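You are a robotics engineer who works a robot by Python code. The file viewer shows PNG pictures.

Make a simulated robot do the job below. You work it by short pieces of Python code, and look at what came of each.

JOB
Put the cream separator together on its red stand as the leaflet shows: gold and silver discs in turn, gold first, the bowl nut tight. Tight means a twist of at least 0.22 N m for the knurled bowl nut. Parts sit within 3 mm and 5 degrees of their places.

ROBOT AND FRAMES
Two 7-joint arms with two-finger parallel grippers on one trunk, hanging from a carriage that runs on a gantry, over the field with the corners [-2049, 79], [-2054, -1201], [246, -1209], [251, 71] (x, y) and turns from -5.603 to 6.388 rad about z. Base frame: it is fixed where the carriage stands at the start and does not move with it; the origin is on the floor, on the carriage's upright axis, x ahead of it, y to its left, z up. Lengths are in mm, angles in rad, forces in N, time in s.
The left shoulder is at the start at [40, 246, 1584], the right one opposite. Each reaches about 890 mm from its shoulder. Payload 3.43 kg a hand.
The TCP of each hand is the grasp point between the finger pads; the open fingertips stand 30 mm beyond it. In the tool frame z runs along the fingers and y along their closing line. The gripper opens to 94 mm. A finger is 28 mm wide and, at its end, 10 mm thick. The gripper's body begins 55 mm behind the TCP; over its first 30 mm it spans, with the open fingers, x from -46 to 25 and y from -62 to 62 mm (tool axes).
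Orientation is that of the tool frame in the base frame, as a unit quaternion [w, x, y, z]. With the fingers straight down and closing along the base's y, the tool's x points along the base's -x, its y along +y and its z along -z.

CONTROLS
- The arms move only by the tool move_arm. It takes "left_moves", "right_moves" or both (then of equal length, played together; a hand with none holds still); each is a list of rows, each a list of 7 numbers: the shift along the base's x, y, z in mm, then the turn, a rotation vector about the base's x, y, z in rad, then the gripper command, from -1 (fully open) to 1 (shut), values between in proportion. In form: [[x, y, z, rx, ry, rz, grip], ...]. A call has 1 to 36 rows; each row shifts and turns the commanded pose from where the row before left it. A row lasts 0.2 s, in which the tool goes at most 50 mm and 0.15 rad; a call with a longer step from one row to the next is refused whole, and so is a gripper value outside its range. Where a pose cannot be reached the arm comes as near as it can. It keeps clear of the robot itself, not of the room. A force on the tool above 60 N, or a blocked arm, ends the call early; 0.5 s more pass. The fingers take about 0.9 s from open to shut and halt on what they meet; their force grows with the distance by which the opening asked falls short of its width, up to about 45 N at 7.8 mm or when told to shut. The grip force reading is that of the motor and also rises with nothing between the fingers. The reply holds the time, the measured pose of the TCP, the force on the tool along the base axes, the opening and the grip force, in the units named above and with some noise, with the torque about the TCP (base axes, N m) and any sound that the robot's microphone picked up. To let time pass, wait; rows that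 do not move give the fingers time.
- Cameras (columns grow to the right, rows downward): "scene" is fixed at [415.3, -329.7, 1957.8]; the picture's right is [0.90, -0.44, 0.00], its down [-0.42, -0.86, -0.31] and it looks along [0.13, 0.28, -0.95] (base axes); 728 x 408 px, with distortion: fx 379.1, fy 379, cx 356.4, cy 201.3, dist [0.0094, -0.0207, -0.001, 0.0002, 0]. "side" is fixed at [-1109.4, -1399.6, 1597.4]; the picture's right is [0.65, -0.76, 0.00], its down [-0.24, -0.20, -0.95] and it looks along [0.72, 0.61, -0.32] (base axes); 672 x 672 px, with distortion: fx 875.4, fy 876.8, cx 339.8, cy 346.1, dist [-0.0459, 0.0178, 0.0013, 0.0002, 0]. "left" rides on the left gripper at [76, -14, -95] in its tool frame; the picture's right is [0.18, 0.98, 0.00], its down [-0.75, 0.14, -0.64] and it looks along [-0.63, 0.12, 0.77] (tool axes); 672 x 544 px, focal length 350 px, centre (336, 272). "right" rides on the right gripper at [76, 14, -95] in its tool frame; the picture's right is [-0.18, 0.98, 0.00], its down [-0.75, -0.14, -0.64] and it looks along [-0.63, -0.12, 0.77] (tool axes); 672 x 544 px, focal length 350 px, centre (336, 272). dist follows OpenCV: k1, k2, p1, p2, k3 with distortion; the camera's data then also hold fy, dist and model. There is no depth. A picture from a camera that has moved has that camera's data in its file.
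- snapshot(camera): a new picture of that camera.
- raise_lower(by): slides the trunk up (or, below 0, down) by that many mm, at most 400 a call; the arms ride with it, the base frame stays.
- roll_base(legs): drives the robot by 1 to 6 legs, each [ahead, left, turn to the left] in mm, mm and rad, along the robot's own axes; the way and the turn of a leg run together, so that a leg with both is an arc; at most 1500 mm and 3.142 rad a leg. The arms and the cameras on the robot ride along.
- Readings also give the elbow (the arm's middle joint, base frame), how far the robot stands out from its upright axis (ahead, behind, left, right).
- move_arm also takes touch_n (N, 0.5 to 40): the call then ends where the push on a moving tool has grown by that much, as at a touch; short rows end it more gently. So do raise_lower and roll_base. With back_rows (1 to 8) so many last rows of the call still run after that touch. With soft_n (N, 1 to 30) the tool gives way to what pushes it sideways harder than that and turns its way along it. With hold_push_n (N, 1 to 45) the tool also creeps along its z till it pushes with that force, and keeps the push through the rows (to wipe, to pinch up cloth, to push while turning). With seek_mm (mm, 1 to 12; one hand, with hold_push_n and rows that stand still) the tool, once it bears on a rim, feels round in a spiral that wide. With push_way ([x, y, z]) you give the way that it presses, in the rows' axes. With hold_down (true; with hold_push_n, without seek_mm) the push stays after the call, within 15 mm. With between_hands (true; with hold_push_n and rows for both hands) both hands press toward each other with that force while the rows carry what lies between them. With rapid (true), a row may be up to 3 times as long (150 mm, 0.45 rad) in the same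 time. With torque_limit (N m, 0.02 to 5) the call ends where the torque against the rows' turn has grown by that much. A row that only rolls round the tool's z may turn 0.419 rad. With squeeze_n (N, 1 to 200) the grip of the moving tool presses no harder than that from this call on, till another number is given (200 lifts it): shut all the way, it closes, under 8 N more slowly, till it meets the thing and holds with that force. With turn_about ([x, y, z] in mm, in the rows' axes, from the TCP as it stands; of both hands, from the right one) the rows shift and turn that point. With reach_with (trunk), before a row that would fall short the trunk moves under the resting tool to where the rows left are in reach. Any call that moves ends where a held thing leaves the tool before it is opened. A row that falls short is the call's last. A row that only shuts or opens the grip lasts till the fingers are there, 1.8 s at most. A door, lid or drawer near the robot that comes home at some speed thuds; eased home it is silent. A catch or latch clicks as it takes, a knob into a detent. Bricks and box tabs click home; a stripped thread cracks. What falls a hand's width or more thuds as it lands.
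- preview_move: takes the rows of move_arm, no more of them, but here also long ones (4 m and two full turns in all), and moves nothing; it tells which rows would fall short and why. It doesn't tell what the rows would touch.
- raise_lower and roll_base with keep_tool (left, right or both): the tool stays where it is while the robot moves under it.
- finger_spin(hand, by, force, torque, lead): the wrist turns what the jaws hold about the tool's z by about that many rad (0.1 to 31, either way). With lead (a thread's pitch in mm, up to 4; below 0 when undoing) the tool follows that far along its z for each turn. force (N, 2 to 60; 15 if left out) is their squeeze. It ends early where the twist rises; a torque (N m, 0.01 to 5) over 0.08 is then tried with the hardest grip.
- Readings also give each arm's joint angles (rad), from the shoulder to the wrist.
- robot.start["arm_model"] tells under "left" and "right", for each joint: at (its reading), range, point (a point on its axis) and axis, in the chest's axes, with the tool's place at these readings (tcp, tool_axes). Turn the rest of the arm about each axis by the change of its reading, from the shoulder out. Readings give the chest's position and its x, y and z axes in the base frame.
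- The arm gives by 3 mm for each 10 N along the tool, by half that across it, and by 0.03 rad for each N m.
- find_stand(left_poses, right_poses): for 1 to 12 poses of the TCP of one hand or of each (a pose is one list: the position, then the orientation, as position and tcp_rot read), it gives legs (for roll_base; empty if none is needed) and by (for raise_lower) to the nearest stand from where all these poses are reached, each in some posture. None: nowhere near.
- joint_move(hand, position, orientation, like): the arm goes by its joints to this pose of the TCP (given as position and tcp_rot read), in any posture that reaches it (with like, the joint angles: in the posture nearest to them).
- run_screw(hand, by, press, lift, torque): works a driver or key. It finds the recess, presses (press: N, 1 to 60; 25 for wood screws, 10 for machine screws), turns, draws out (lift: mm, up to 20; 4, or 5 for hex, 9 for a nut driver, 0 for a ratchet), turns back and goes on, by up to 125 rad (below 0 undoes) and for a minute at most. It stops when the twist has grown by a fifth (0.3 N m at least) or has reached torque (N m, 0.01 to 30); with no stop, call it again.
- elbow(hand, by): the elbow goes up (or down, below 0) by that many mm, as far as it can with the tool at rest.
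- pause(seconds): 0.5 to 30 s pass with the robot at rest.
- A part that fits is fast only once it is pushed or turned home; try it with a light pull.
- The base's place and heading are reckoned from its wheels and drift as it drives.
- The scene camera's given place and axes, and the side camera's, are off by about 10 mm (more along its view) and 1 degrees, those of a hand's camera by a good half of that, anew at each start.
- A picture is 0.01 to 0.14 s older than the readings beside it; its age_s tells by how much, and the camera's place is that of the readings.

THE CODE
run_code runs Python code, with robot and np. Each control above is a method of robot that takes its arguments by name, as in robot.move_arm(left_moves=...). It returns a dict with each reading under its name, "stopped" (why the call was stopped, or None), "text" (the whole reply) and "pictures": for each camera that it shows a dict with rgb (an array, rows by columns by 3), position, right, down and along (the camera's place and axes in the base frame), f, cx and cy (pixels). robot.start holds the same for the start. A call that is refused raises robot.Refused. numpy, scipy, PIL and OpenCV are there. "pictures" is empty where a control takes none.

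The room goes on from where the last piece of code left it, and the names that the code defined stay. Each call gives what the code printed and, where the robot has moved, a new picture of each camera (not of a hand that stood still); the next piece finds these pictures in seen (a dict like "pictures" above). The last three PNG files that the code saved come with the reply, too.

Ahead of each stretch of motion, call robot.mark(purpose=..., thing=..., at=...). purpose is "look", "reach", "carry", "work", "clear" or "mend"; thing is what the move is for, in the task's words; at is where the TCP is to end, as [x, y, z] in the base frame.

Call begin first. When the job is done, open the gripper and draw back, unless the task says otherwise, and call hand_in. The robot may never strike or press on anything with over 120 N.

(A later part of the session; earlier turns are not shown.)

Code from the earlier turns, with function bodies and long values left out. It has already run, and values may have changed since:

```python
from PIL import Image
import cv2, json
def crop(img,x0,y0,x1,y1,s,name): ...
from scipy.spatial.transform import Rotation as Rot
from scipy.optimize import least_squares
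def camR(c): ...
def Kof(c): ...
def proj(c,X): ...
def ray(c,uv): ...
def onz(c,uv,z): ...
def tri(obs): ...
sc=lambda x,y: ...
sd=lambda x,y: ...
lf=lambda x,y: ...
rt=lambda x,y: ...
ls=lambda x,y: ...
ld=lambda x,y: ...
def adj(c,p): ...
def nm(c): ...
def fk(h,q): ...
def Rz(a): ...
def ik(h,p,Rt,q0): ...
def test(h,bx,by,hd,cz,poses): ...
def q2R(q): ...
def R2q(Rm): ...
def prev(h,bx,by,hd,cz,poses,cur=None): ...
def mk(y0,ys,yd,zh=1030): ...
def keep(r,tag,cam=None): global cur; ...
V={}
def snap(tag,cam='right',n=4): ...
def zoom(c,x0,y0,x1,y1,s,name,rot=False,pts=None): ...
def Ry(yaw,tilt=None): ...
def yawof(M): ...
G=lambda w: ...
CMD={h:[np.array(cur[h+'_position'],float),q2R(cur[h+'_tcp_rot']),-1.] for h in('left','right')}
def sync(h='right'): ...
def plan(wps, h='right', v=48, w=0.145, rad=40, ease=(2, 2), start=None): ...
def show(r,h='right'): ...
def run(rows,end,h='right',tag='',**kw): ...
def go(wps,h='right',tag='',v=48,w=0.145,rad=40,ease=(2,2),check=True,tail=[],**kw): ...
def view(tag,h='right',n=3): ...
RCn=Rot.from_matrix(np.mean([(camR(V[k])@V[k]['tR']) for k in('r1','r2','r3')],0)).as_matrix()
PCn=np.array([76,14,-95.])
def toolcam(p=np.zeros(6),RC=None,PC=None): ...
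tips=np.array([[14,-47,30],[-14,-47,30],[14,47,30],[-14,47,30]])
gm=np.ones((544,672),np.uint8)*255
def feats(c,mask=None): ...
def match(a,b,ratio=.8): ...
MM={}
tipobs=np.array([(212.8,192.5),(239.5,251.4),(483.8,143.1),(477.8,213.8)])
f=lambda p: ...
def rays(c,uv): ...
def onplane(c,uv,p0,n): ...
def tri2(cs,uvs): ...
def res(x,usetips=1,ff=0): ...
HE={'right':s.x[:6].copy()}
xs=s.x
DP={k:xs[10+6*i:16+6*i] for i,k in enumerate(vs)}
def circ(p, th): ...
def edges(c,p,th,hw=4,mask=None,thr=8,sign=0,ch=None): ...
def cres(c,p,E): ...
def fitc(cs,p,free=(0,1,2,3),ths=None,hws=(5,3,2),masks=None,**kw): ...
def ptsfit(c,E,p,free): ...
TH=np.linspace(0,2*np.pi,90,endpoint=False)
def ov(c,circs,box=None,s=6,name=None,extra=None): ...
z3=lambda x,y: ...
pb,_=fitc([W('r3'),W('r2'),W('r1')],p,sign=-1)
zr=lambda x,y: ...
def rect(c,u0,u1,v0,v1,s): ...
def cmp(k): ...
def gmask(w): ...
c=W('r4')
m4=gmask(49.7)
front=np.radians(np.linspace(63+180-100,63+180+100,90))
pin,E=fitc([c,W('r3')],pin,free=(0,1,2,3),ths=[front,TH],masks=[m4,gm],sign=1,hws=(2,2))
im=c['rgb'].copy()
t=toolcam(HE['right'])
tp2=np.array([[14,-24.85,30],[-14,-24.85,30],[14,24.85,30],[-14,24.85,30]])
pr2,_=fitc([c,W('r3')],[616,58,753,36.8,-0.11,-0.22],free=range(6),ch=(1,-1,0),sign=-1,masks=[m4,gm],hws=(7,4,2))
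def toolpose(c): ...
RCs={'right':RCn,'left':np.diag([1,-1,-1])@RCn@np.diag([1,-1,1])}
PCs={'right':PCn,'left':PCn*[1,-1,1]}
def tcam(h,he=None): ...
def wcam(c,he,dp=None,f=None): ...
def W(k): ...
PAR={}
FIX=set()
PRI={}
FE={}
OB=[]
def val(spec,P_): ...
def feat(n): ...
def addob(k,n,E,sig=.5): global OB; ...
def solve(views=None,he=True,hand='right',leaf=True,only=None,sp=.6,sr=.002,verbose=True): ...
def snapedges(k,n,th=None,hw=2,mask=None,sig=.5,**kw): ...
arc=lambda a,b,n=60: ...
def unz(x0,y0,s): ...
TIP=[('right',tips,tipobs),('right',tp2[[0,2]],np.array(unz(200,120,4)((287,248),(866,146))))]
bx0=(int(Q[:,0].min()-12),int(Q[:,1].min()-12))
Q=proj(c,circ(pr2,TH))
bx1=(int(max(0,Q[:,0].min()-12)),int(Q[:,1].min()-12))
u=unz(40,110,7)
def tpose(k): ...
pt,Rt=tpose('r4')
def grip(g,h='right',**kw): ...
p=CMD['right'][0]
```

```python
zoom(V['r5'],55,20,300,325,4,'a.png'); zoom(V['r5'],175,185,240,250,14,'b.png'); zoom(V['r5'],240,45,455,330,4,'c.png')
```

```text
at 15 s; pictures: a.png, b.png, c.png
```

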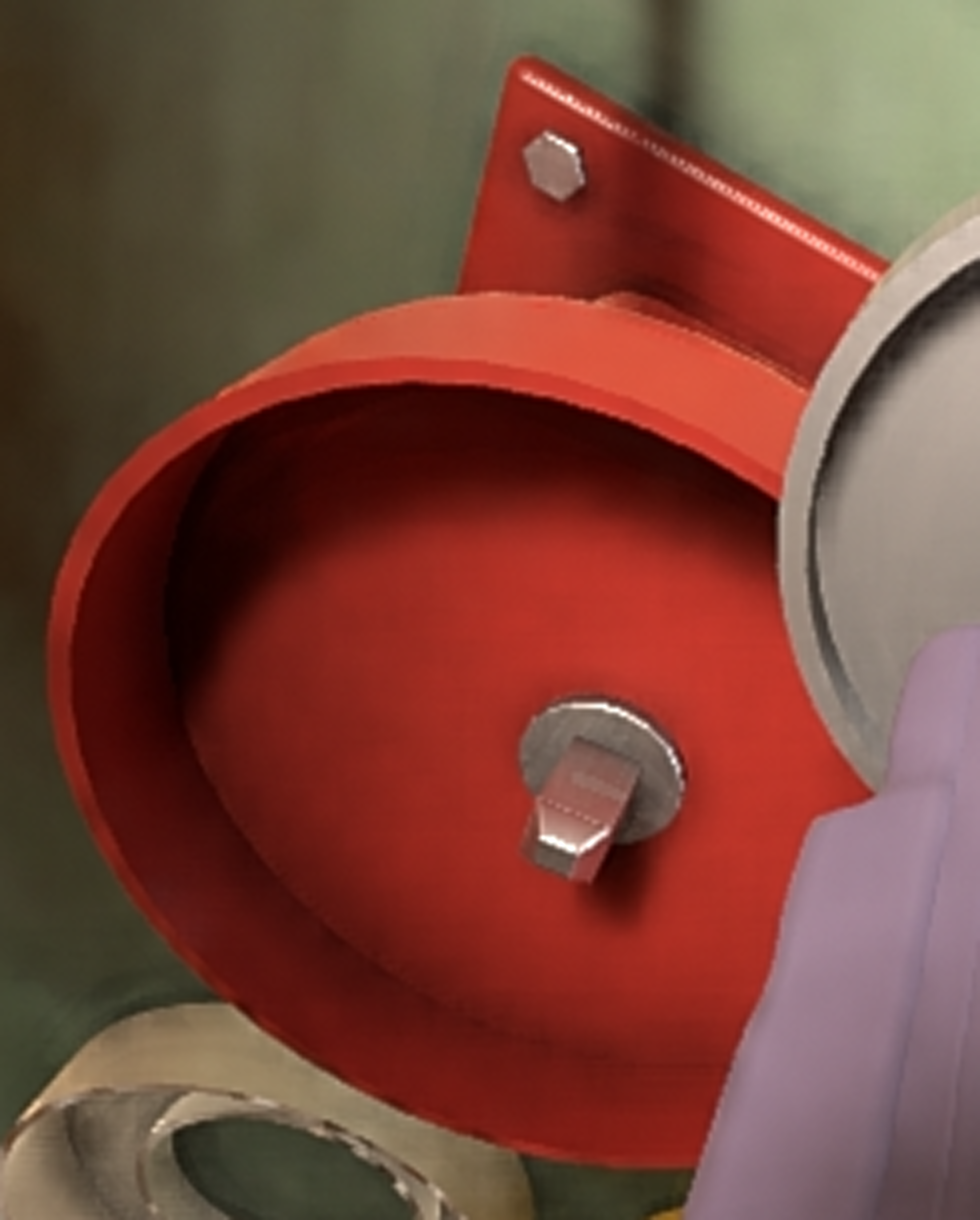

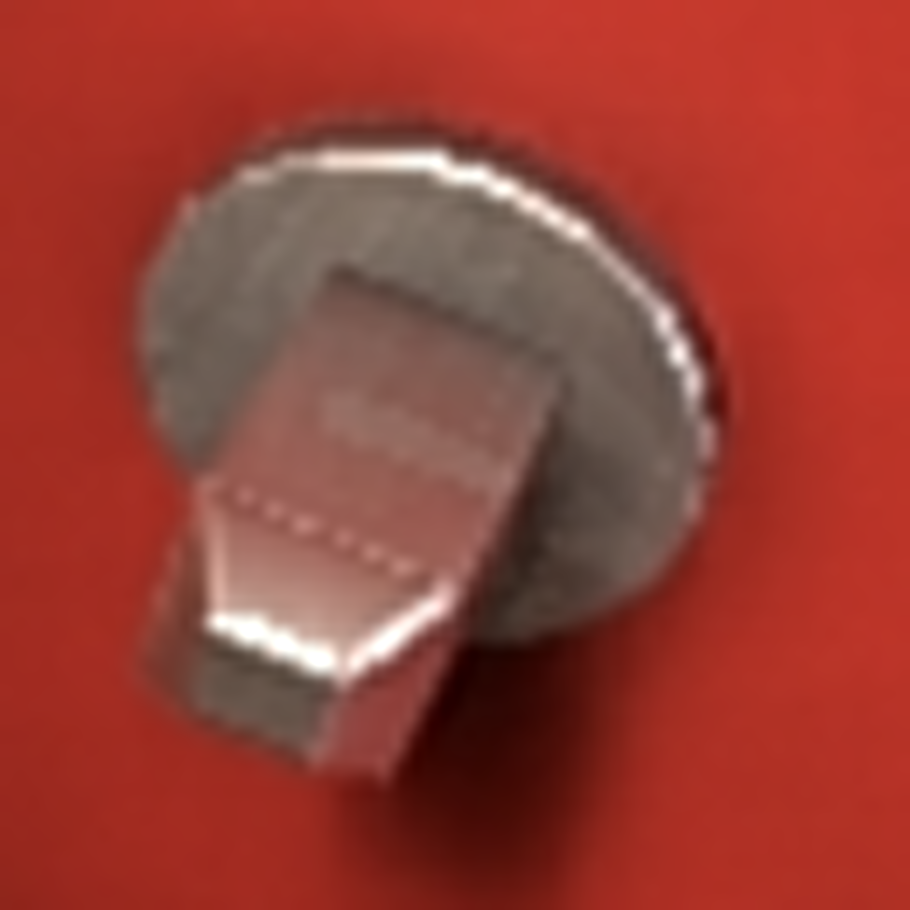

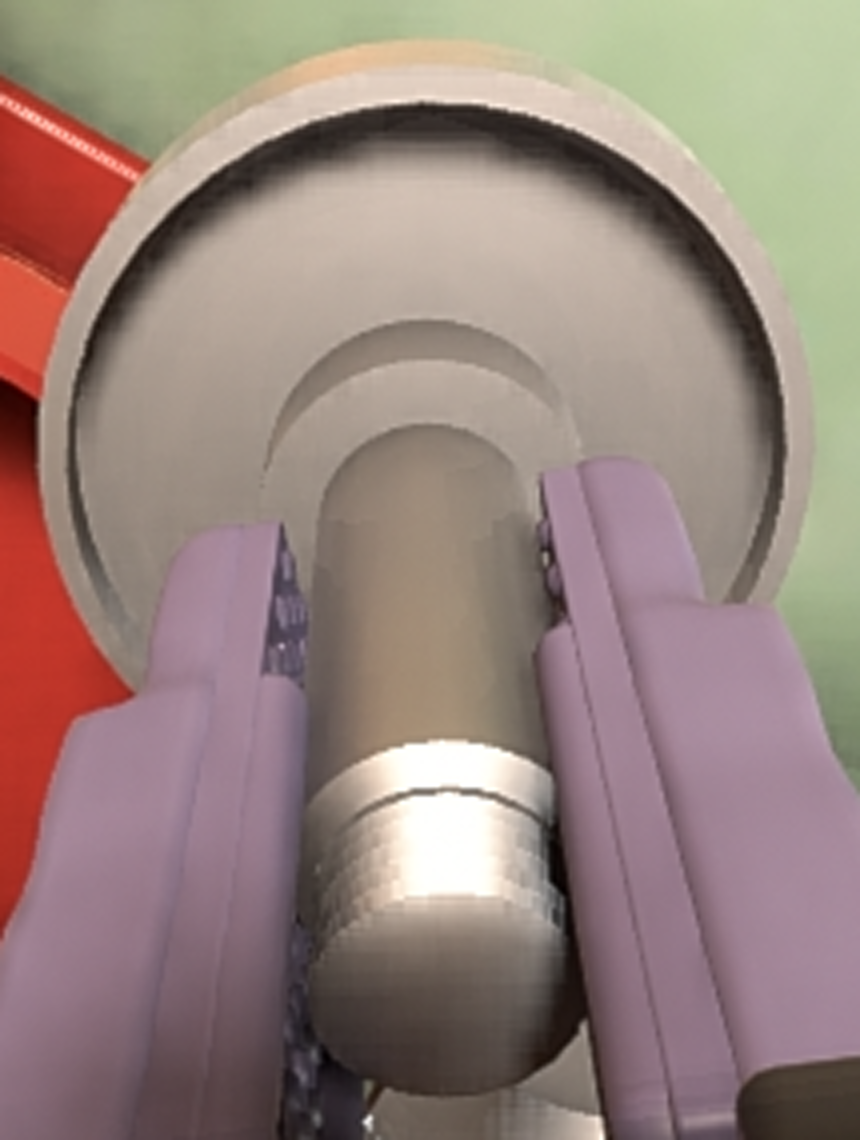

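```python
PAR.update(sx=688,sy=-12,sz=888,sro=68,sri=65,sfz=862,cz=866,cr=13,stz=893,b1x=636,b1y=-68,tcx=1200,tcy=400,tcz=748)
FE.update(srimo=('sx','sy','sz','sro'),srimi=('sx','sy','sz','sri'),sfloor=('sx','sy','sfz','sri'),collar=('sx','sy','cz','cr'),stip=('sx','sy','stz'),bolt1=('b1x','b1y','b2z'))
u=unz(55,20,4)
addob('r5','srimi',u((410,382),(200,440),(95,570),(72,680),(110,820),(300,1035),(600,415),(760,490),(560,1143)))
addob('r5','srimo',u((410,357),(130,462),(48,670),(100,845),(300,1053),(600,1163),(700,430)))
addob('r5','sfloor',u((165,610),(190,735),(290,895),(400,985)))
addob('r5','bolt1',u((553,167)))
u=unz(175,185,14)
addob('r5','collar',u((380,150),(140,330),(190,470),(520,640),(700,510),(690,370),(560,210))); addob('r5','stip',u((265,697)))
addob('r5','lc',[(547.5,73.5)])
# bolt pair is symmetric about the spindle
solve(verbose=2)
def held(k,E,p,free=(0,1,2)):
    c=dict(tcam(V[k].get('hand','right'))); c['rgb']=V[k]['rgb']; q=ptsfit(c,E,p,free); return q,cres(c,q,np.array(E))
u=unz(240,45,4)
print(held('r5',u((425,64),(38,450),(815,450),(140,190),(720,190),(100,640),(775,590)),[0,0,55,40.2]))
print(held('r5',u((425,101),(67,450),(784,440),(170,200),(690,200),(740,598)),[0,0,55,37.3]))
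print(held('r5',u((440,741),(340,780),(545,775),(305,830)),[0,0,-7.5,10.9],(0,1)))
c=W('r5'); sq=onplane(c,unz(175,185,14)((335,268),(560,362)),np.array([0,0,PAR['cz']]),np.array([0,0,1.])); print(sq,np.degrees(np.arctan2(*(sq[1]-sq[0])[1::-1])))
```

```text
r3 brimo 120 mean -0.00 rms 0.12
    r2 brimo 48 mean -0.02 rms 0.16
    r1 brimo 44 mean 0.03 rms 0.12
    r3 brimi 4 mean 0.07 rms 0.12
    r3 hub0 4 mean 0.07 rms 0.21
    r3 hub1 6 mean -0.19 rms 0.37
    r3 tube0 4 mean 0.14 rms 0.24
    r3 shoulder 5 mean -0.05 rms 0.35
    r4 brimo 7 mean 0.06 rms 0.77
    r4 brimi 6 mean -0.07 rms 0.38
    r4 hub0 3 mean -0.00 rms 0.32
    r4 hub1 6 mean 0.21 rms 0.61
    r4 tube0 3 mean -0.05 rms 0.20
    r4 shoulder 5 mean 0.02 rms 0.31
    r4 lc 1 mean 0.05 rms 0.08
    r3 lc 1 mean -0.08 rms 0.10
    r4 ringo 9 mean 0.06 rms 0.85
    r4 ringi 9 mean -0.01 rms 0.42
    r4 bolt2 1 mean 0.02 rms 0.02
    r3 ringo 9 mean -0.07 rms 0.41
    r3 ringi 5 mean 0.22 rms 0.44
    r3 bolt2 1 mean -0.03 rms 0.03
    r5 srimi 9 mean -0.01 rms 0.51
    r5 srimo 7 mean -0.03 rms 0.27
    r5 sfloor 4 mean 0.02 rms 0.55
    r5 bolt1 1 mean -0.00 rms 0.00
    r5 collar 7 mean -0.00 rms 0.26
    r5 stip 1 mean -0.10 rms 0.10
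    r5 lc 1 mean 0.02 rms 0.03
b1x=635.8(1.2) b1y=-70.0(1.1) b2x=636.4(2.0) b2y=42.0(1.2) b2z=762.1(1.8) bri=37.3(0.2) bro=40.2(0.2) bx=470.0(0.6) by=99.9(0.7) bz=759.7(1.3) cr=13.0(0.2) cz=882.5(0.4) gri=30.4(0.2) gro=36.2(0.3) gtx=-0.147(0.01) gty=-0.209(0.01) gx=613.0(1.4) gy=55.1(1.0) gz=759.4(1.5) hr=17.0(0.1) hz0=754.1(1.4) hz1=765.6(1.3) lcx=503.1(0.9) lcy=191.5(1.2) lcz=749.7(1.6) lf0=-0.004(0.00) lf1=1.048(0.00) lf2=-4.7(1.3) sfz=880.3(0.4) shz=821.9(1.1) sri=67.0(0.4) sro=70.2(0.4) stz=907.3(0.5) sx=681.6(0.8) sy=-12.8(0.9) sz=904.0(0.3) tr=10.9(0.1)
HE [-13.064  -6.614  10.498] [0.055 0.175 0.208] [0.475 0.482 0.703]
  dp r1 [-0.   0.1  0.  -1.   0.4 -0.2]
  dp r2 [ 0.1 -0.3  0.1 -0.3  0.6 -0. ]
  dp r3 [ 0.4 -0.6 -0.1  0.3 -0.5  0.3]
  dp r4 [-0.7  1.1 -0.   0.3 -0.2 -0.1]
  dp r5 [ 0.1  0.   0.  -0.4 -0.5 -0.2]
(array([ 1.612, -0.081, 56.434, 40.2  ]), array([-0.245,  0.458,  0.65 ,  0.178, -0.246, -0.526, -0.292]))
(array([ 1.969, -0.136, 56.577, 37.3  ]), array([-1.223, -0.04 ,  0.208,  0.68 ,  0.847, -0.511]))
(array([ 2.015,  0.187, -7.5  , 10.9  ]), array([ 1.119,  0.292, -1.088, -0.94 ]))
[[676.687 -18.415 882.499]
 [676.499  -7.909 882.499]] 91.02737540737733
at 15 s; pictures: none, as the robot has not moved
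```

```python
robot.mark(purpose='carry',thing='bowl base',at=[692,-14,980])
go([((660,0,1000),Ry(-10)),((692.5,-14.5,980),Ry(-27))],rad=30); view('r6'); cmp('r6')
zoom(V['r6'],130,20,580,340,3,'a.png')
```

```text
t 17.8 stop None | p [691.7, -15.5, 979.7] yaw -27.0 z [0.004, -0.001, -1.0] F [-0.5, 0.0, -2.0] T [-0.03, -0.01, 0.0] w 21.3 gf 39.9 chest z 1471.6
   >> right joints allow a turn about the tool's z of: [2.618, -5.236]
r6 cam-pose [691.581 -15.347 978.927] cmd-cam [0.919 0.847 1.073] read-cam [ 0.119 -0.153  0.773] rot cmd-cam [ 1.223  3.427 -0.566] rot read-cam [ 0.289 -0.464  0.128]
at 18 s; pictures: scene, right, side, a.png
```

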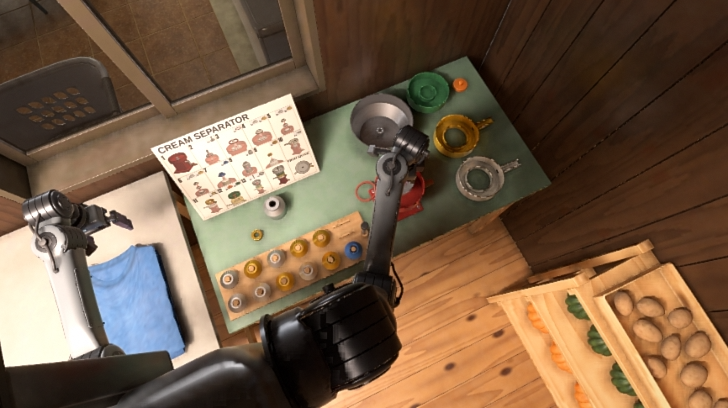

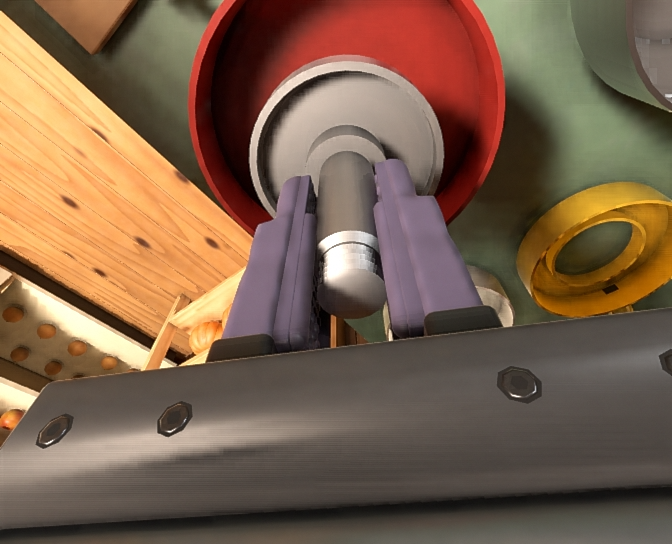

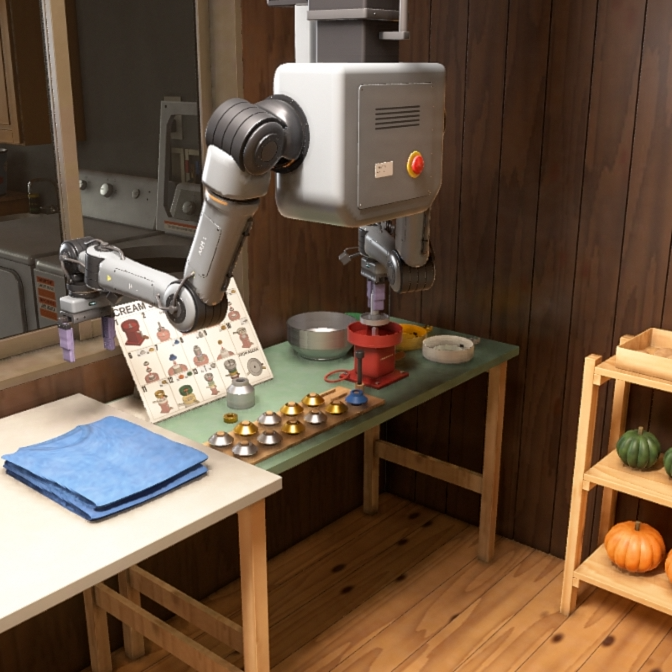

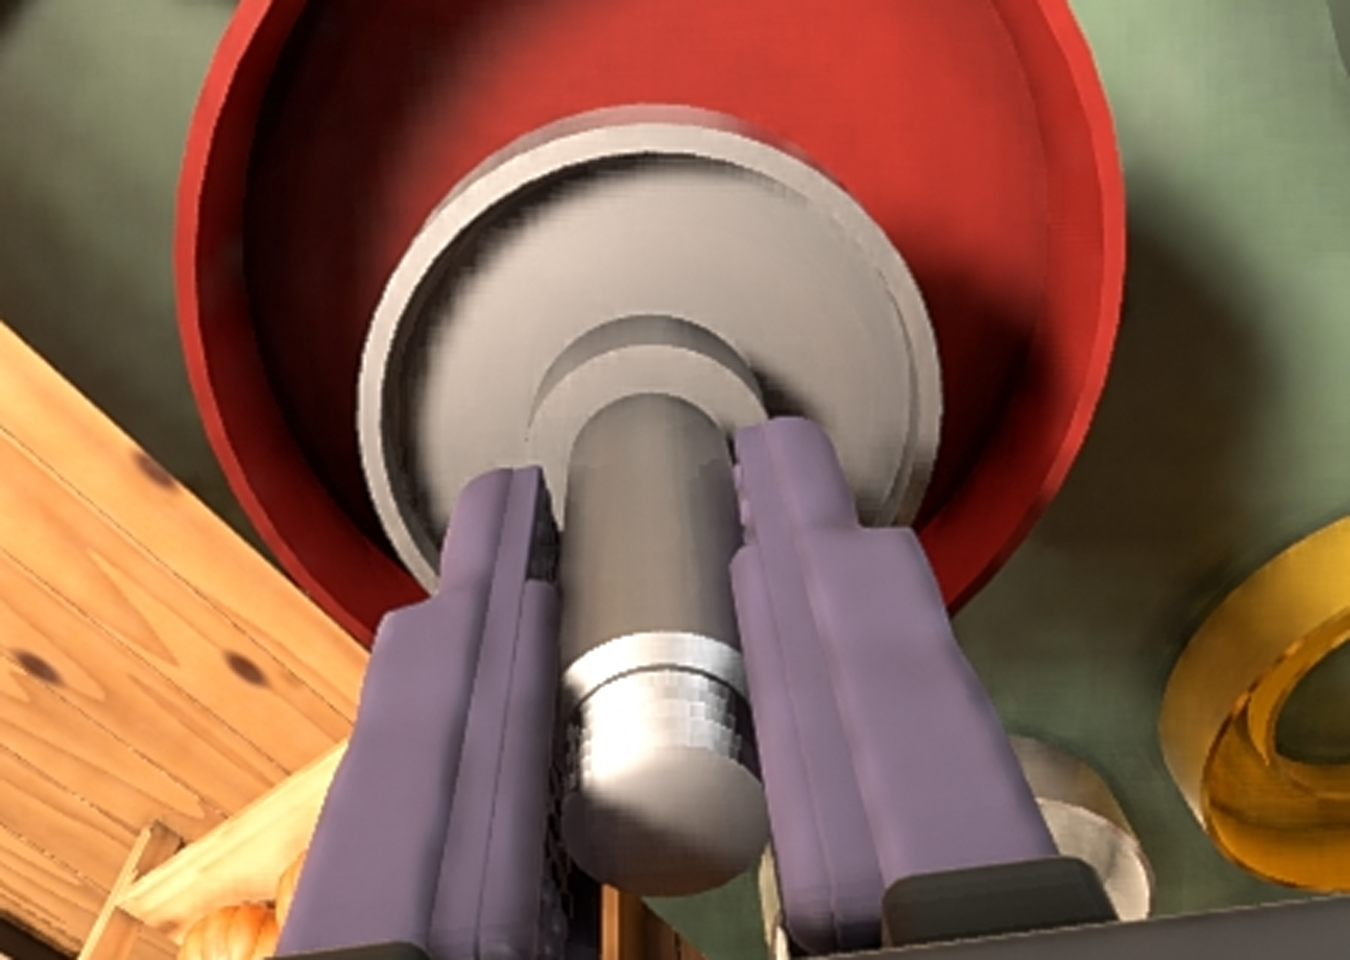

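```python
u=unz(130,20,3)
addob('r6','srimo',u((238,5),(174,240),(205,440),(300,590),(360,645),(1068,5),(1126,230),(1080,450),(970,600)))
addob('r6','srimi',u((268,5),(194,240),(225,430),(310,570),(1045,5),(1105,230),(1060,445)))
addob('r6','sfloor',u((243,220),(275,400),(1047,200),(1005,30)))
solve(verbose=1)
snapedges('r6','srimo',ch=(1,-1,0),sign=-1)
snapedges('r5','srimo',th=arc(-110,20,60),ch=(1,-1,0),sign=-1)
solve(verbose=1)
pt,Rt=tpose('r6'); print('stand axis in tool',Rt.T@(feat('stip')-pt), 'base bottom world',pt+Rt@[1.8,0,68.5]); cmp('r6')
ov(W('r6'),[feat('srimo'),feat('srimi')],name='a.png',s=4)
```

```text
b1x=635.5(1.1) b1y=-70.7(0.9) b2x=636.1(2.0) b2y=41.5(1.0) b2z=762.2(1.8) bri=37.3(0.2) bro=40.2(0.2) bx=469.8(0.6) by=99.6(0.6) bz=759.9(1.3) cr=13.9(0.2) cz=869.1(2.2) gri=30.4(0.2) gro=36.2(0.3) gtx=-0.148(0.01) gty=-0.208(0.01) gx=612.8(1.4) gy=54.6(0.9) gz=759.5(1.6) hr=17.0(0.1) hz0=754.3(1.4) hz1=765.8(1.3) lcx=503.0(0.9) lcy=191.2(1.1) lcz=749.7(1.6) lf0=-0.004(0.00) lf1=1.047(0.00) lf2=-5.0(1.3) sfz=866.0(2.3) shz=822.2(1.1) sri=71.7(0.7) sro=74.9(0.8) stz=895.5(2.0) sx=691.3(1.2) sy=-14.7(0.7) sz=892.2(2.0) tr=10.9(0.1)
HE [-13.042  -6.646  10.251] [0.022 0.232 0.264] [0.474 0.471 0.688]
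  dp r1 [ 0.   0.2  0.  -0.7  0.4 -0.2]
  dp r2 [ 0.1 -0.3  0.1 -0.1  0.7 -0. ]
  dp r3 [ 0.4 -0.7 -0.2  0.2 -0.8  0.4]
  dp r4 [-0.8  0.9 -0.   0.2 -0.4 -0.1]
  dp r5 [ 0.2 -0.4  0.2 -0.6 -0.7 -0.4]
  dp r6 [-0.1  0.4 -0.2  1.   0.3 -0. ]
b1x=635.2(1.1) b1y=-70.6(0.9) b2x=636.1(2.0) b2y=41.4(1.0) b2z=762.2(1.8) bri=37.3(0.2) bro=40.2(0.2) bx=469.8(0.6) by=99.6(0.6) bz=759.9(1.3) cr=13.9(0.2) cz=868.2(2.2) gri=30.4(0.2) gro=36.2(0.3) gtx=-0.148(0.01) gty=-0.208(0.01) gx=612.7(1.4) gy=54.6(0.9) gz=759.5(1.6) hr=17.0(0.1) hz0=754.3(1.4) hz1=765.8(1.3) lcx=503.1(0.9) lcy=191.2(1.1) lcz=749.7(1.6) lf0=-0.005(0.00) lf1=1.048(0.00) lf2=-5.0(1.3) sfz=865.2(2.2) shz=822.2(1.1) sri=71.9(0.7) sro=75.2(0.8) stz=894.8(2.0) sx=691.6(1.1) sy=-14.8(0.7) sz=891.5(2.0) tr=10.9(0.1)
HE [-13.004  -6.585  10.263] [0.028 0.213 0.296] [0.463 0.461 0.689]
  dp r1 [ 0.   0.2  0.  -0.8  0.3 -0.2]
  dp r2 [ 0.1 -0.3  0.1 -0.1  0.6 -0. ]
  dp r3 [ 0.4 -0.7 -0.2  0.2 -0.7  0.4]
  dp r4 [-0.8  0.9 -0.   0.2 -0.4 -0.1]
  dp r5 [ 0.1 -0.4 -0.1 -0.3 -0.4 -0.5]
  dp r6 [-0.   0.4  0.1  0.5  0.2  0. ]
stand axis in tool [ 0.361  0.101 84.296] base bottom world [690.172 -14.209 910.546]
r6 cam-pose [691.557 -14.978 979.052] cmd-cam [0.943 0.478 0.948] read-cam [ 0.143 -0.522  0.648] rot cmd-cam [ 0.705  3.202 -0.565] rot read-cam [-0.23  -0.69   0.128]
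at 18 s; pictures: a.png
```

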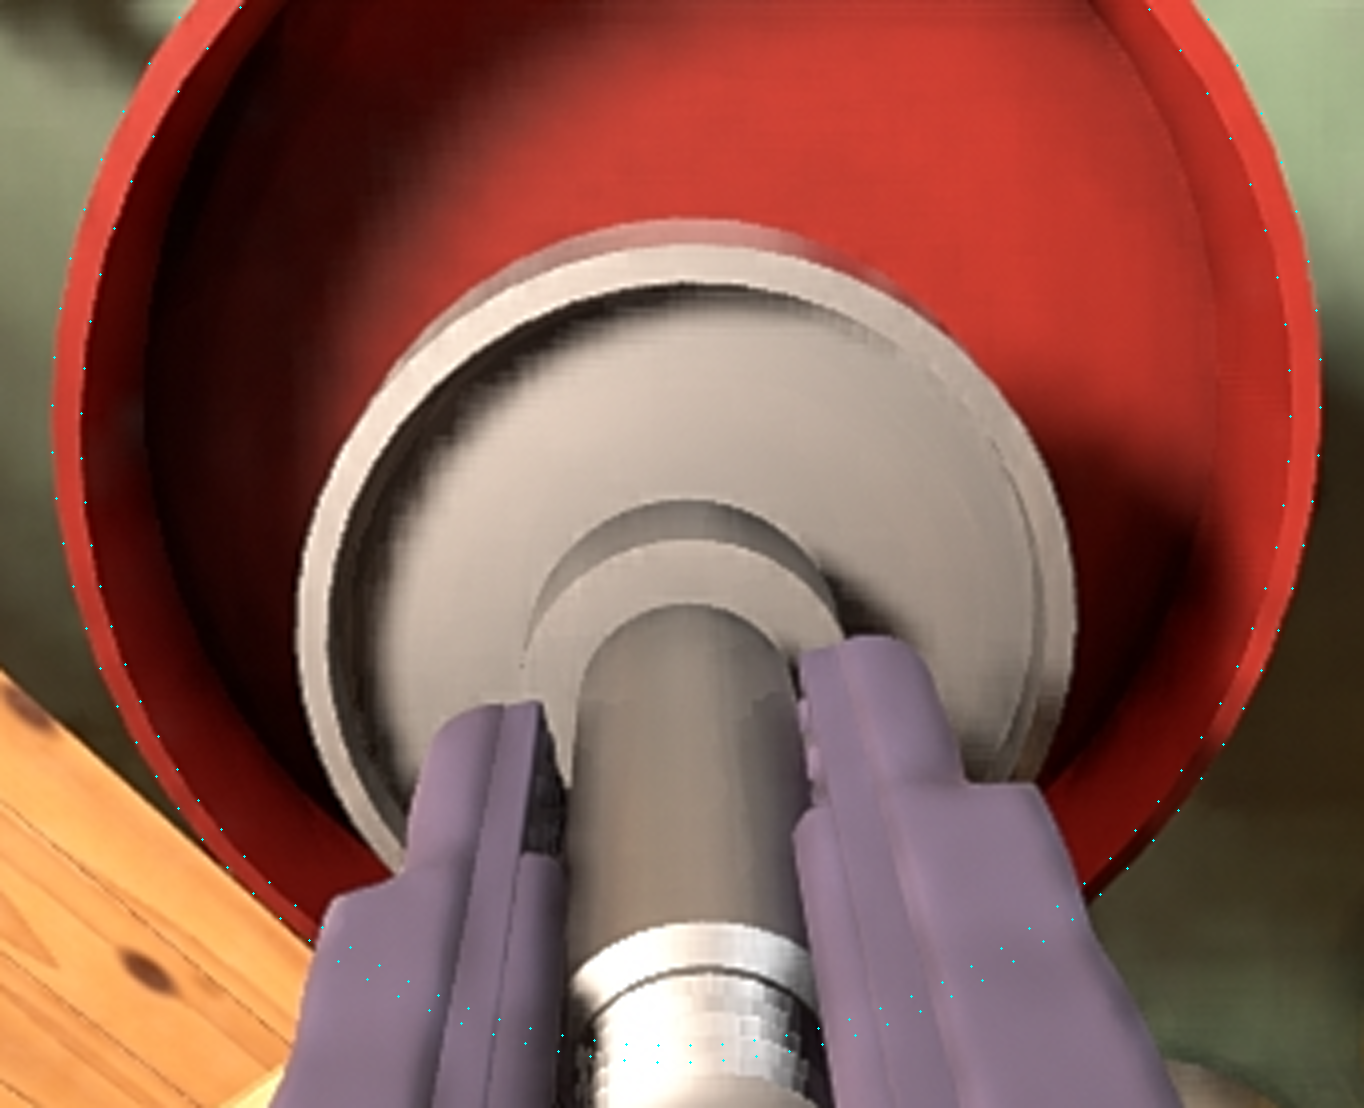

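```python
robot.mark(purpose='carry',thing='bowl base',at=[693,-15,937])
p=CMD['right'][0]+[1.4,-0.6,0]
go([((p[0],p[1],972),None),((p[0],p[1],933),None)],v=5,rad=3,ease=(0,1),touch_n=6); view('r7'); cmp('r7')
```

```text
t 19.5 stop stopped in row 6 (right hand): the force on the tool changed by as much as was asked; the commanded pose now lies on the row's line, as far along as the tool got | p [692.7, -16.0, 960.0] yaw -27.0 z [0.004, -0.001, -1.0] F [-0.2, 0.1, -2.7] T [0.02, -0.03, -0.01] w 21.3 gf 39.6 chest z 1471.5
   >> right joints allow a turn about the tool's z of: [2.793, -5.411]
   >> stopped in row 6 (right hand): the force on the tool changed by as much as was asked; the commanded pose now lies on the row's line, as far along as the tool got
r7 cam-pose [692.898 -15.485 960.397] cmd-cam [-0.198 -0.515 -0.397] read-cam [-0.198 -0.515 -0.397] rot cmd-cam [-0.29   0.305 -0.802] rot read-cam [-0.29   0.305 -0.802]
at 19 s; pictures: scene, right, side
```

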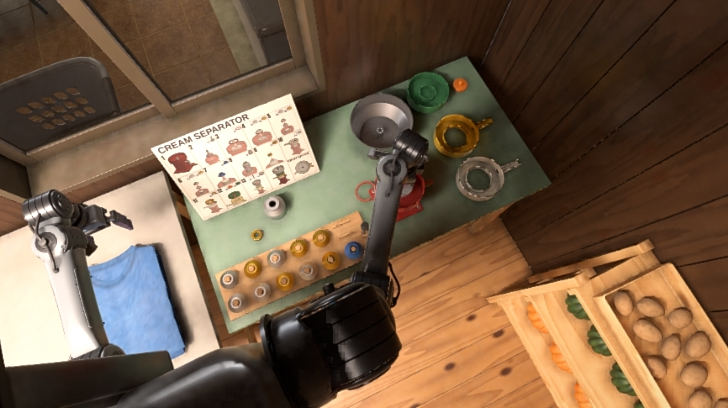

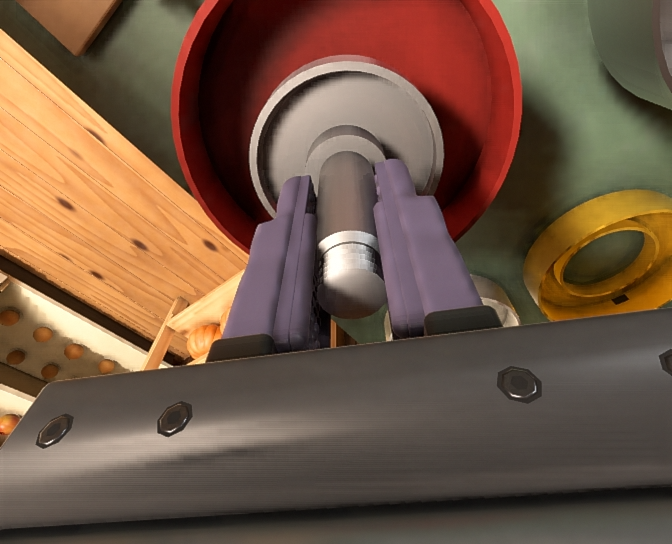

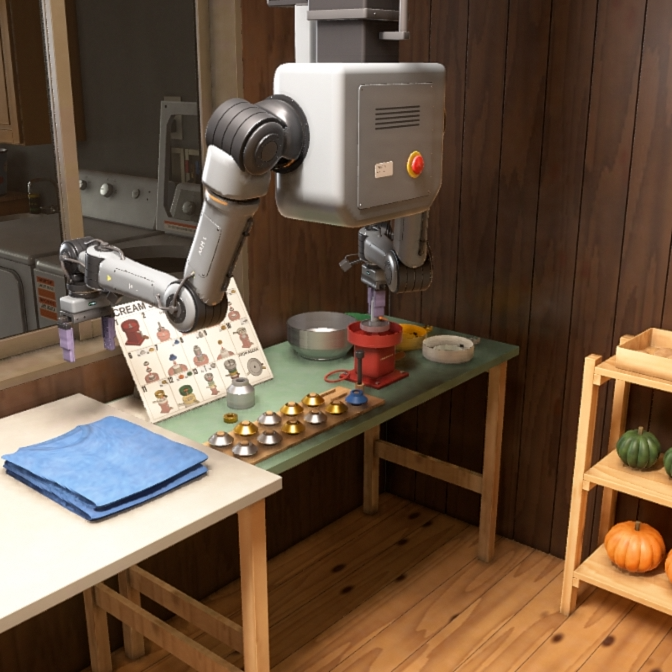

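```python
print(snapedges('r7','srimo',ch=(1,-1,0),sign=-1,hw=4,th=np.r_[arc(-27+50,-27+130),arc(-27-130,-27-50)]))
solve(verbose=1)
pt,Rt=tpose('r7'); print('stand axis in tool',Rt.T@(feat('stip')-pt), 'base bottom world',pt+Rt@[1.8,0,68.5])
Image.fromarray(np.hstack([zoom(V[k],240,45,455,330,3,None) for k in('r6','r7')])).save('a.png')
snap('d7','side',6); zoom(V['d7'],335,280,415,360,12,'b.png')
```

```text
104
b1x=635.2(1.0) b1y=-70.6(0.8) b2x=636.2(2.0) b2y=41.3(0.9) b2z=762.3(1.8) bri=37.3(0.2) bro=40.2(0.2) bx=469.8(0.6) by=99.6(0.6) bz=759.9(1.3) cr=13.9(0.2) cz=868.1(1.8) gri=30.4(0.2) gro=36.2(0.3) gtx=-0.148(0.01) gty=-0.208(0.01) gx=612.8(1.4) gy=54.5(0.8) gz=759.5(1.6) hr=17.0(0.1) hz0=754.3(1.4) hz1=765.8(1.3) lcx=503.2(0.9) lcy=191.2(1.1) lcz=749.8(1.6) lf0=-0.006(0.00) lf1=1.048(0.00) lf2=-4.9(1.3) sfz=865.1(1.9) shz=822.1(1.1) sri=72.0(0.6) sro=75.2(0.7) stz=894.7(1.7) sx=691.6(0.9) sy=-14.9(0.6) sz=891.5(1.7) tr=10.9(0.1)
HE [-12.959  -6.484  10.273] [0.054 0.192 0.331] [0.459 0.45  0.681]
  dp r1 [ 0.   0.2  0.  -0.8  0.3 -0.2]
  dp r2 [ 0.1 -0.2  0.1 -0.2  0.6 -0. ]
  dp r3 [ 0.4 -0.7 -0.1  0.3 -0.6  0.3]
  dp r4 [-0.8  0.9 -0.   0.3 -0.2 -0.1]
  dp r5 [ 0.1 -0.4 -0.2 -0.3 -0.2 -0.5]
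  dp r6 [-0.   0.3  0.1  0.5  0.2  0. ]
  dp r7 [ 0.   0.   0.  -0.6  0.1 -0. ]
stand axis in tool [ 1.746 -0.134 65.735] base bottom world [691.596 -14.721 891.923]
at 19 s; pictures: a.png, b.png
```

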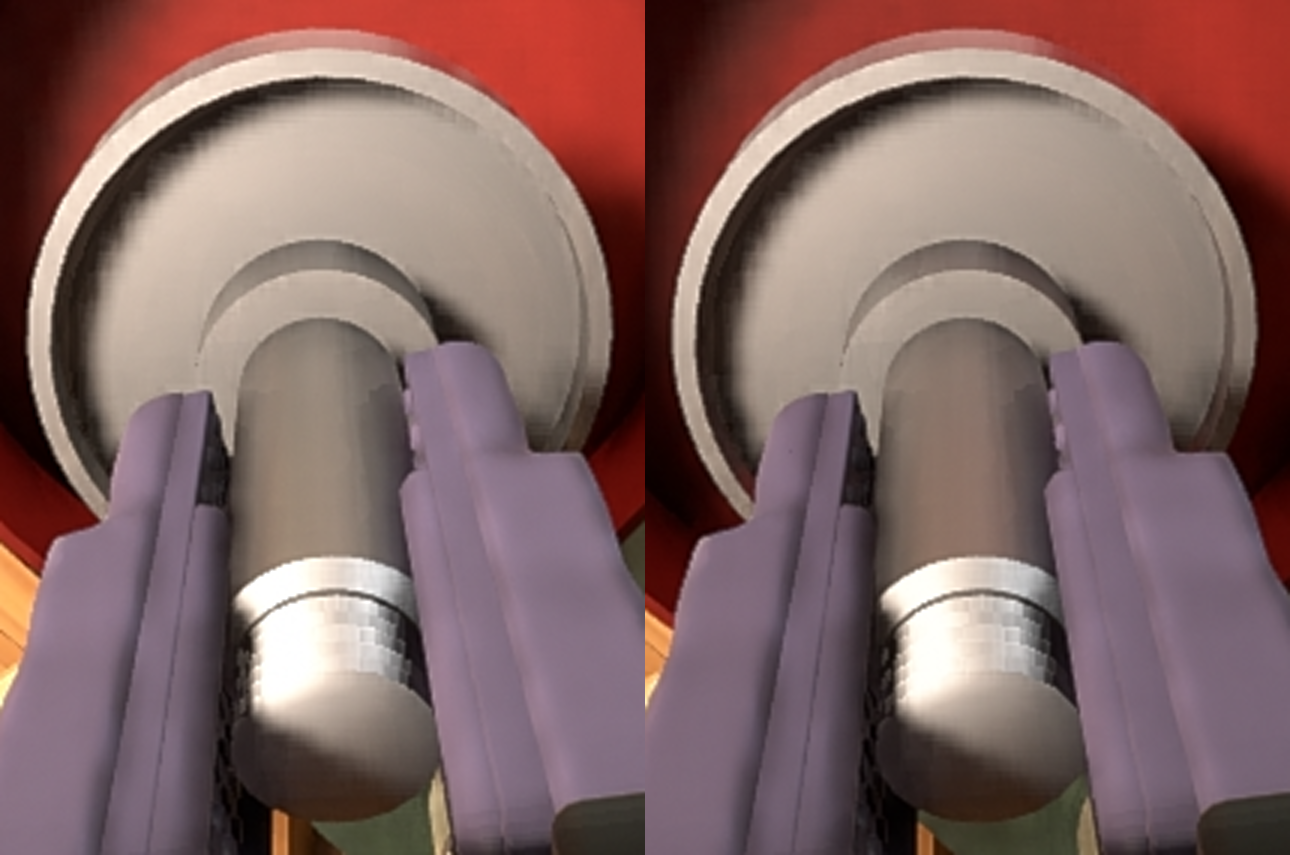

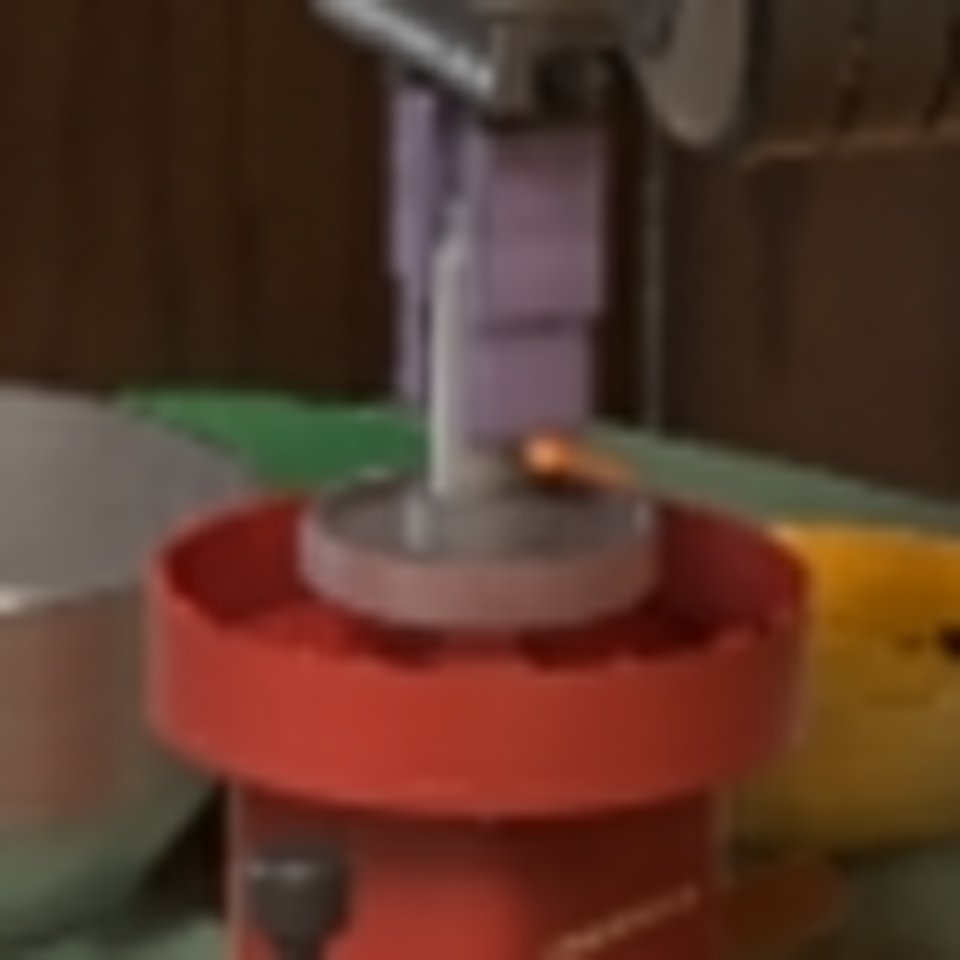

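```python
robot.mark(purpose='work',thing='bowl base',at=[693,-15,937])
off=CMD['right'][1]@[1.8,0,0]
rows=[[0,0,0,0,0,0,1]]+[[0,0,0,0,0,-0.05,1]]*8
r=robot.move_arm(right_moves=rows,hold_push_n=6,torque_limit=0.15,turn_about=off.tolist()); keep(r,''); sync(); show(r)
```

```text
t 22.2 stop None | p [692.1, -16.3, 961.0] yaw -49.8 z [-0.002, -0.004, -1.0] F [-1.5, -2.2, 5.5] T [-0.1, 0.16, 0.02] w 21.3 gf 39.7 chest z 1471.6
   >> right joints allow a turn about the tool's z of: [2.443, -5.76]
at 22 s; pictures: scene, right, side
```

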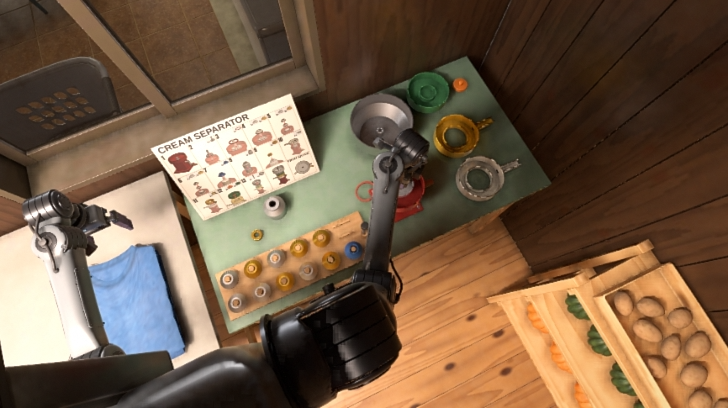

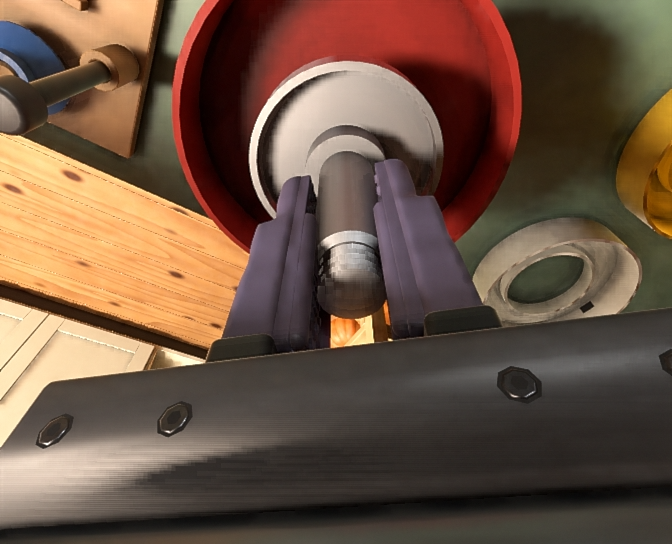

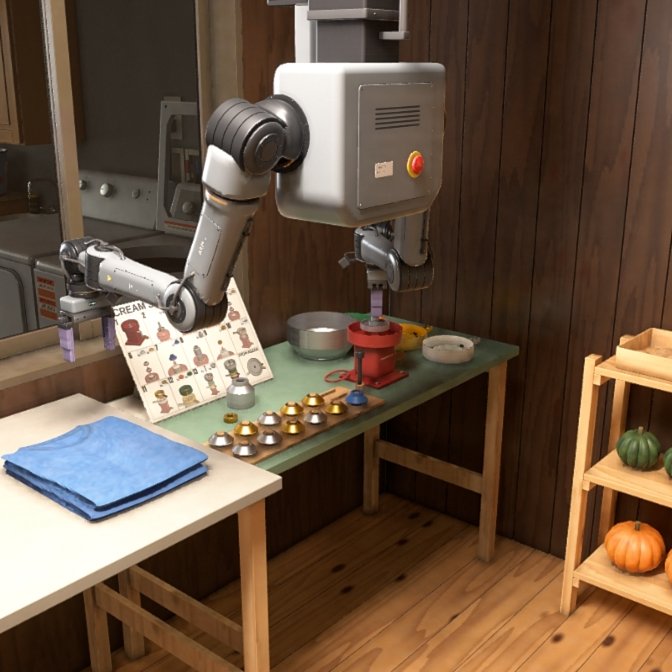

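```python
def standin(k,verbose=True):
    # stand axis in the tool frame from this one picture
    c=W(k); y=yawof(tpose(k)[1]); p=feat('srimo')
    q,E=fitc([c],p,free=(0,1,2),ths=[np.r_[arc(y+45,y+140),arc(y-140,y-45)]],masks=[gmask(V[k]['w'])],ch=(1,-1,0),sign=-1,hws=(5,3,2))
    pt,Rt=tpose(k); print(k,'rim in tool',Rt.T@(q[:3]-pt),'pose',pt,'-> true tcp',pt+p[:3]-q[:3]); return q
view('r8'); standin('r7'); standin('r8')
```

```text
circle [691.581 -14.88  891.532  75.226] n [94] med 0.21
r7 rim in tool [ 1.744 -0.148 68.891] pose [692.919 -15.452 960.43 ] -> true tcp [692.911 -15.434 960.385]
circle [690.3   -14.795 891.417  75.226] n [95] med 0.19
r8 rim in tool [ 2.036 -0.223 69.545] pose [691.943 -15.904 960.965] -> true tcp [693.215 -15.97  961.034]
at 22 s; pictures: none, as the robot has not moved
```

```python
off=CMD['right'][1]@[1.8,0,0]
rows=[[0,0,0,0,0,0.08,1]]*5+[[0,0,0,0,0,0.035,1]]*16
r=robot.move_arm(right_moves=rows,hold_push_n=6,torque_limit=0.15,turn_about=off.tolist()); keep(r,''); sync(); show(r)
```

```text
t 26.6 stop stopped in row 20 (right hand): the torque grew by the amount asked; the commanded pose is now the measured one | p [692.5, -14.6, 950.3] yaw -0.9 z [0.002, -0.0, -1.0] F [0.8, -0.1, -1.3] T [0.0, -0.04, 0.01] w 21.3 gf 40.2 chest z 1471.5
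   >> right joints allow a turn about the tool's z of: [3.316, -4.887]
   >> stopped in row 20 (right hand): the torque grew by the amount asked; the commanded pose is now the measured one
at 27 s; pictures: scene, right, side
```

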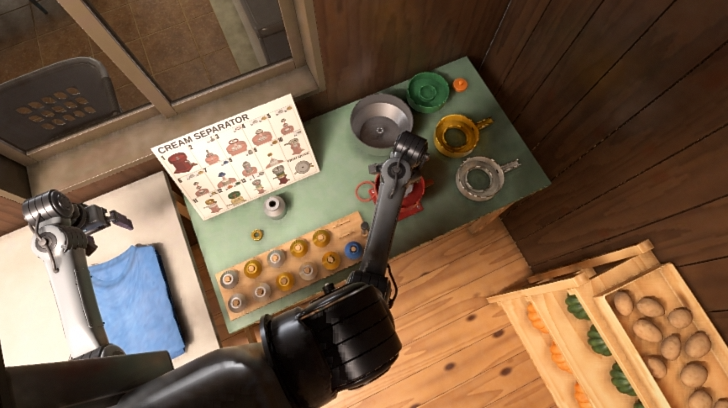

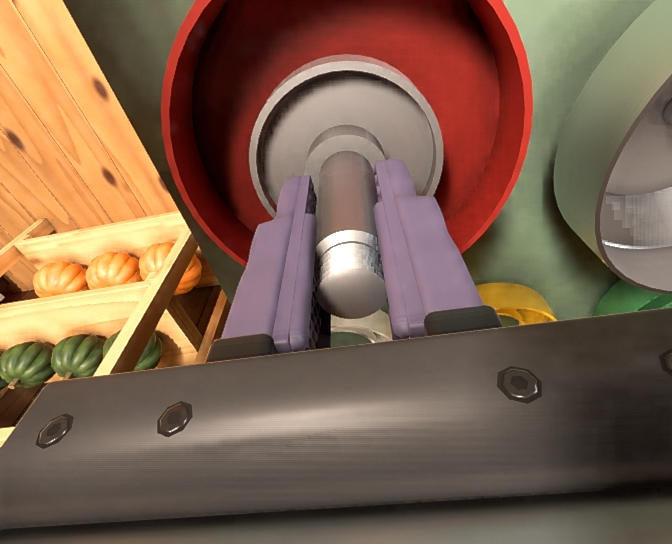

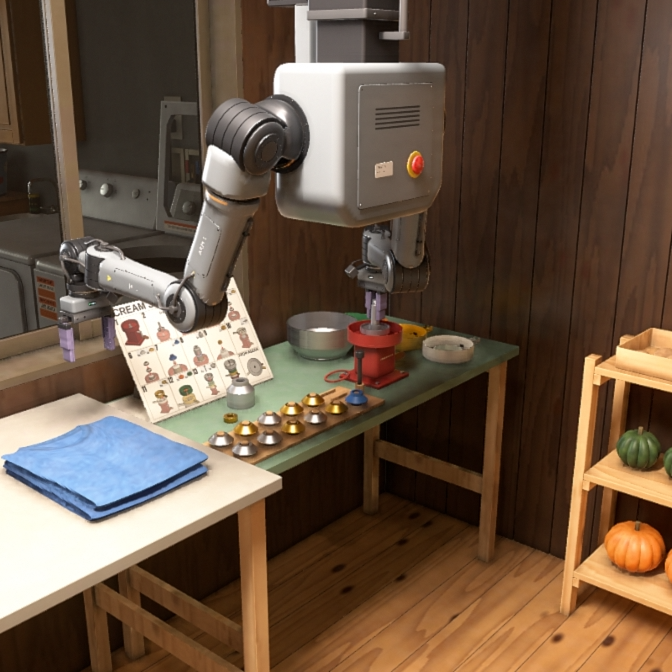

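```python
robot.mark(purpose='carry',thing='bowl base',at=[693,-15,937])
p=CMD['right'][0]; M=Rz(-0.035)@CMD['right'][1]
go([(p+[0.3,0,-4],M),((p[0]+0.3,p[1],932),None)],v=4.5,rad=1,ease=(0,0),touch_n=8); view('r9'); standin('r9')
```

```text
t 28.2 stop stopped in row 5 (right hand): the force on the tool changed by as much as was asked; the commanded pose now lies on the row's line, as far along as the tool got | p [693.3, -14.9, 938.3] yaw -2.7 z [0.002, -0.0, -1.0] F [-0.7, -0.2, -1.6] T [0.02, 0.0, -0.02] w 21.3 gf 40.3 chest z 1471.4
   >> right joints allow a turn about the tool's z of: [3.316, -5.061]
   >> stopped in row 5 (right hand): the force on the tool changed by as much as was asked; the commanded pose now lies on the row's line, as far along as the tool got
circle [691.215 -14.533 892.408  75.226] n [92] med 0.14
r9 rim in tool [ 1.995 -0.166 46.208] pose [693.158 -14.457 938.619] -> true tcp [693.516 -14.785 937.698]
at 28 s; pictures: scene, right, side
```

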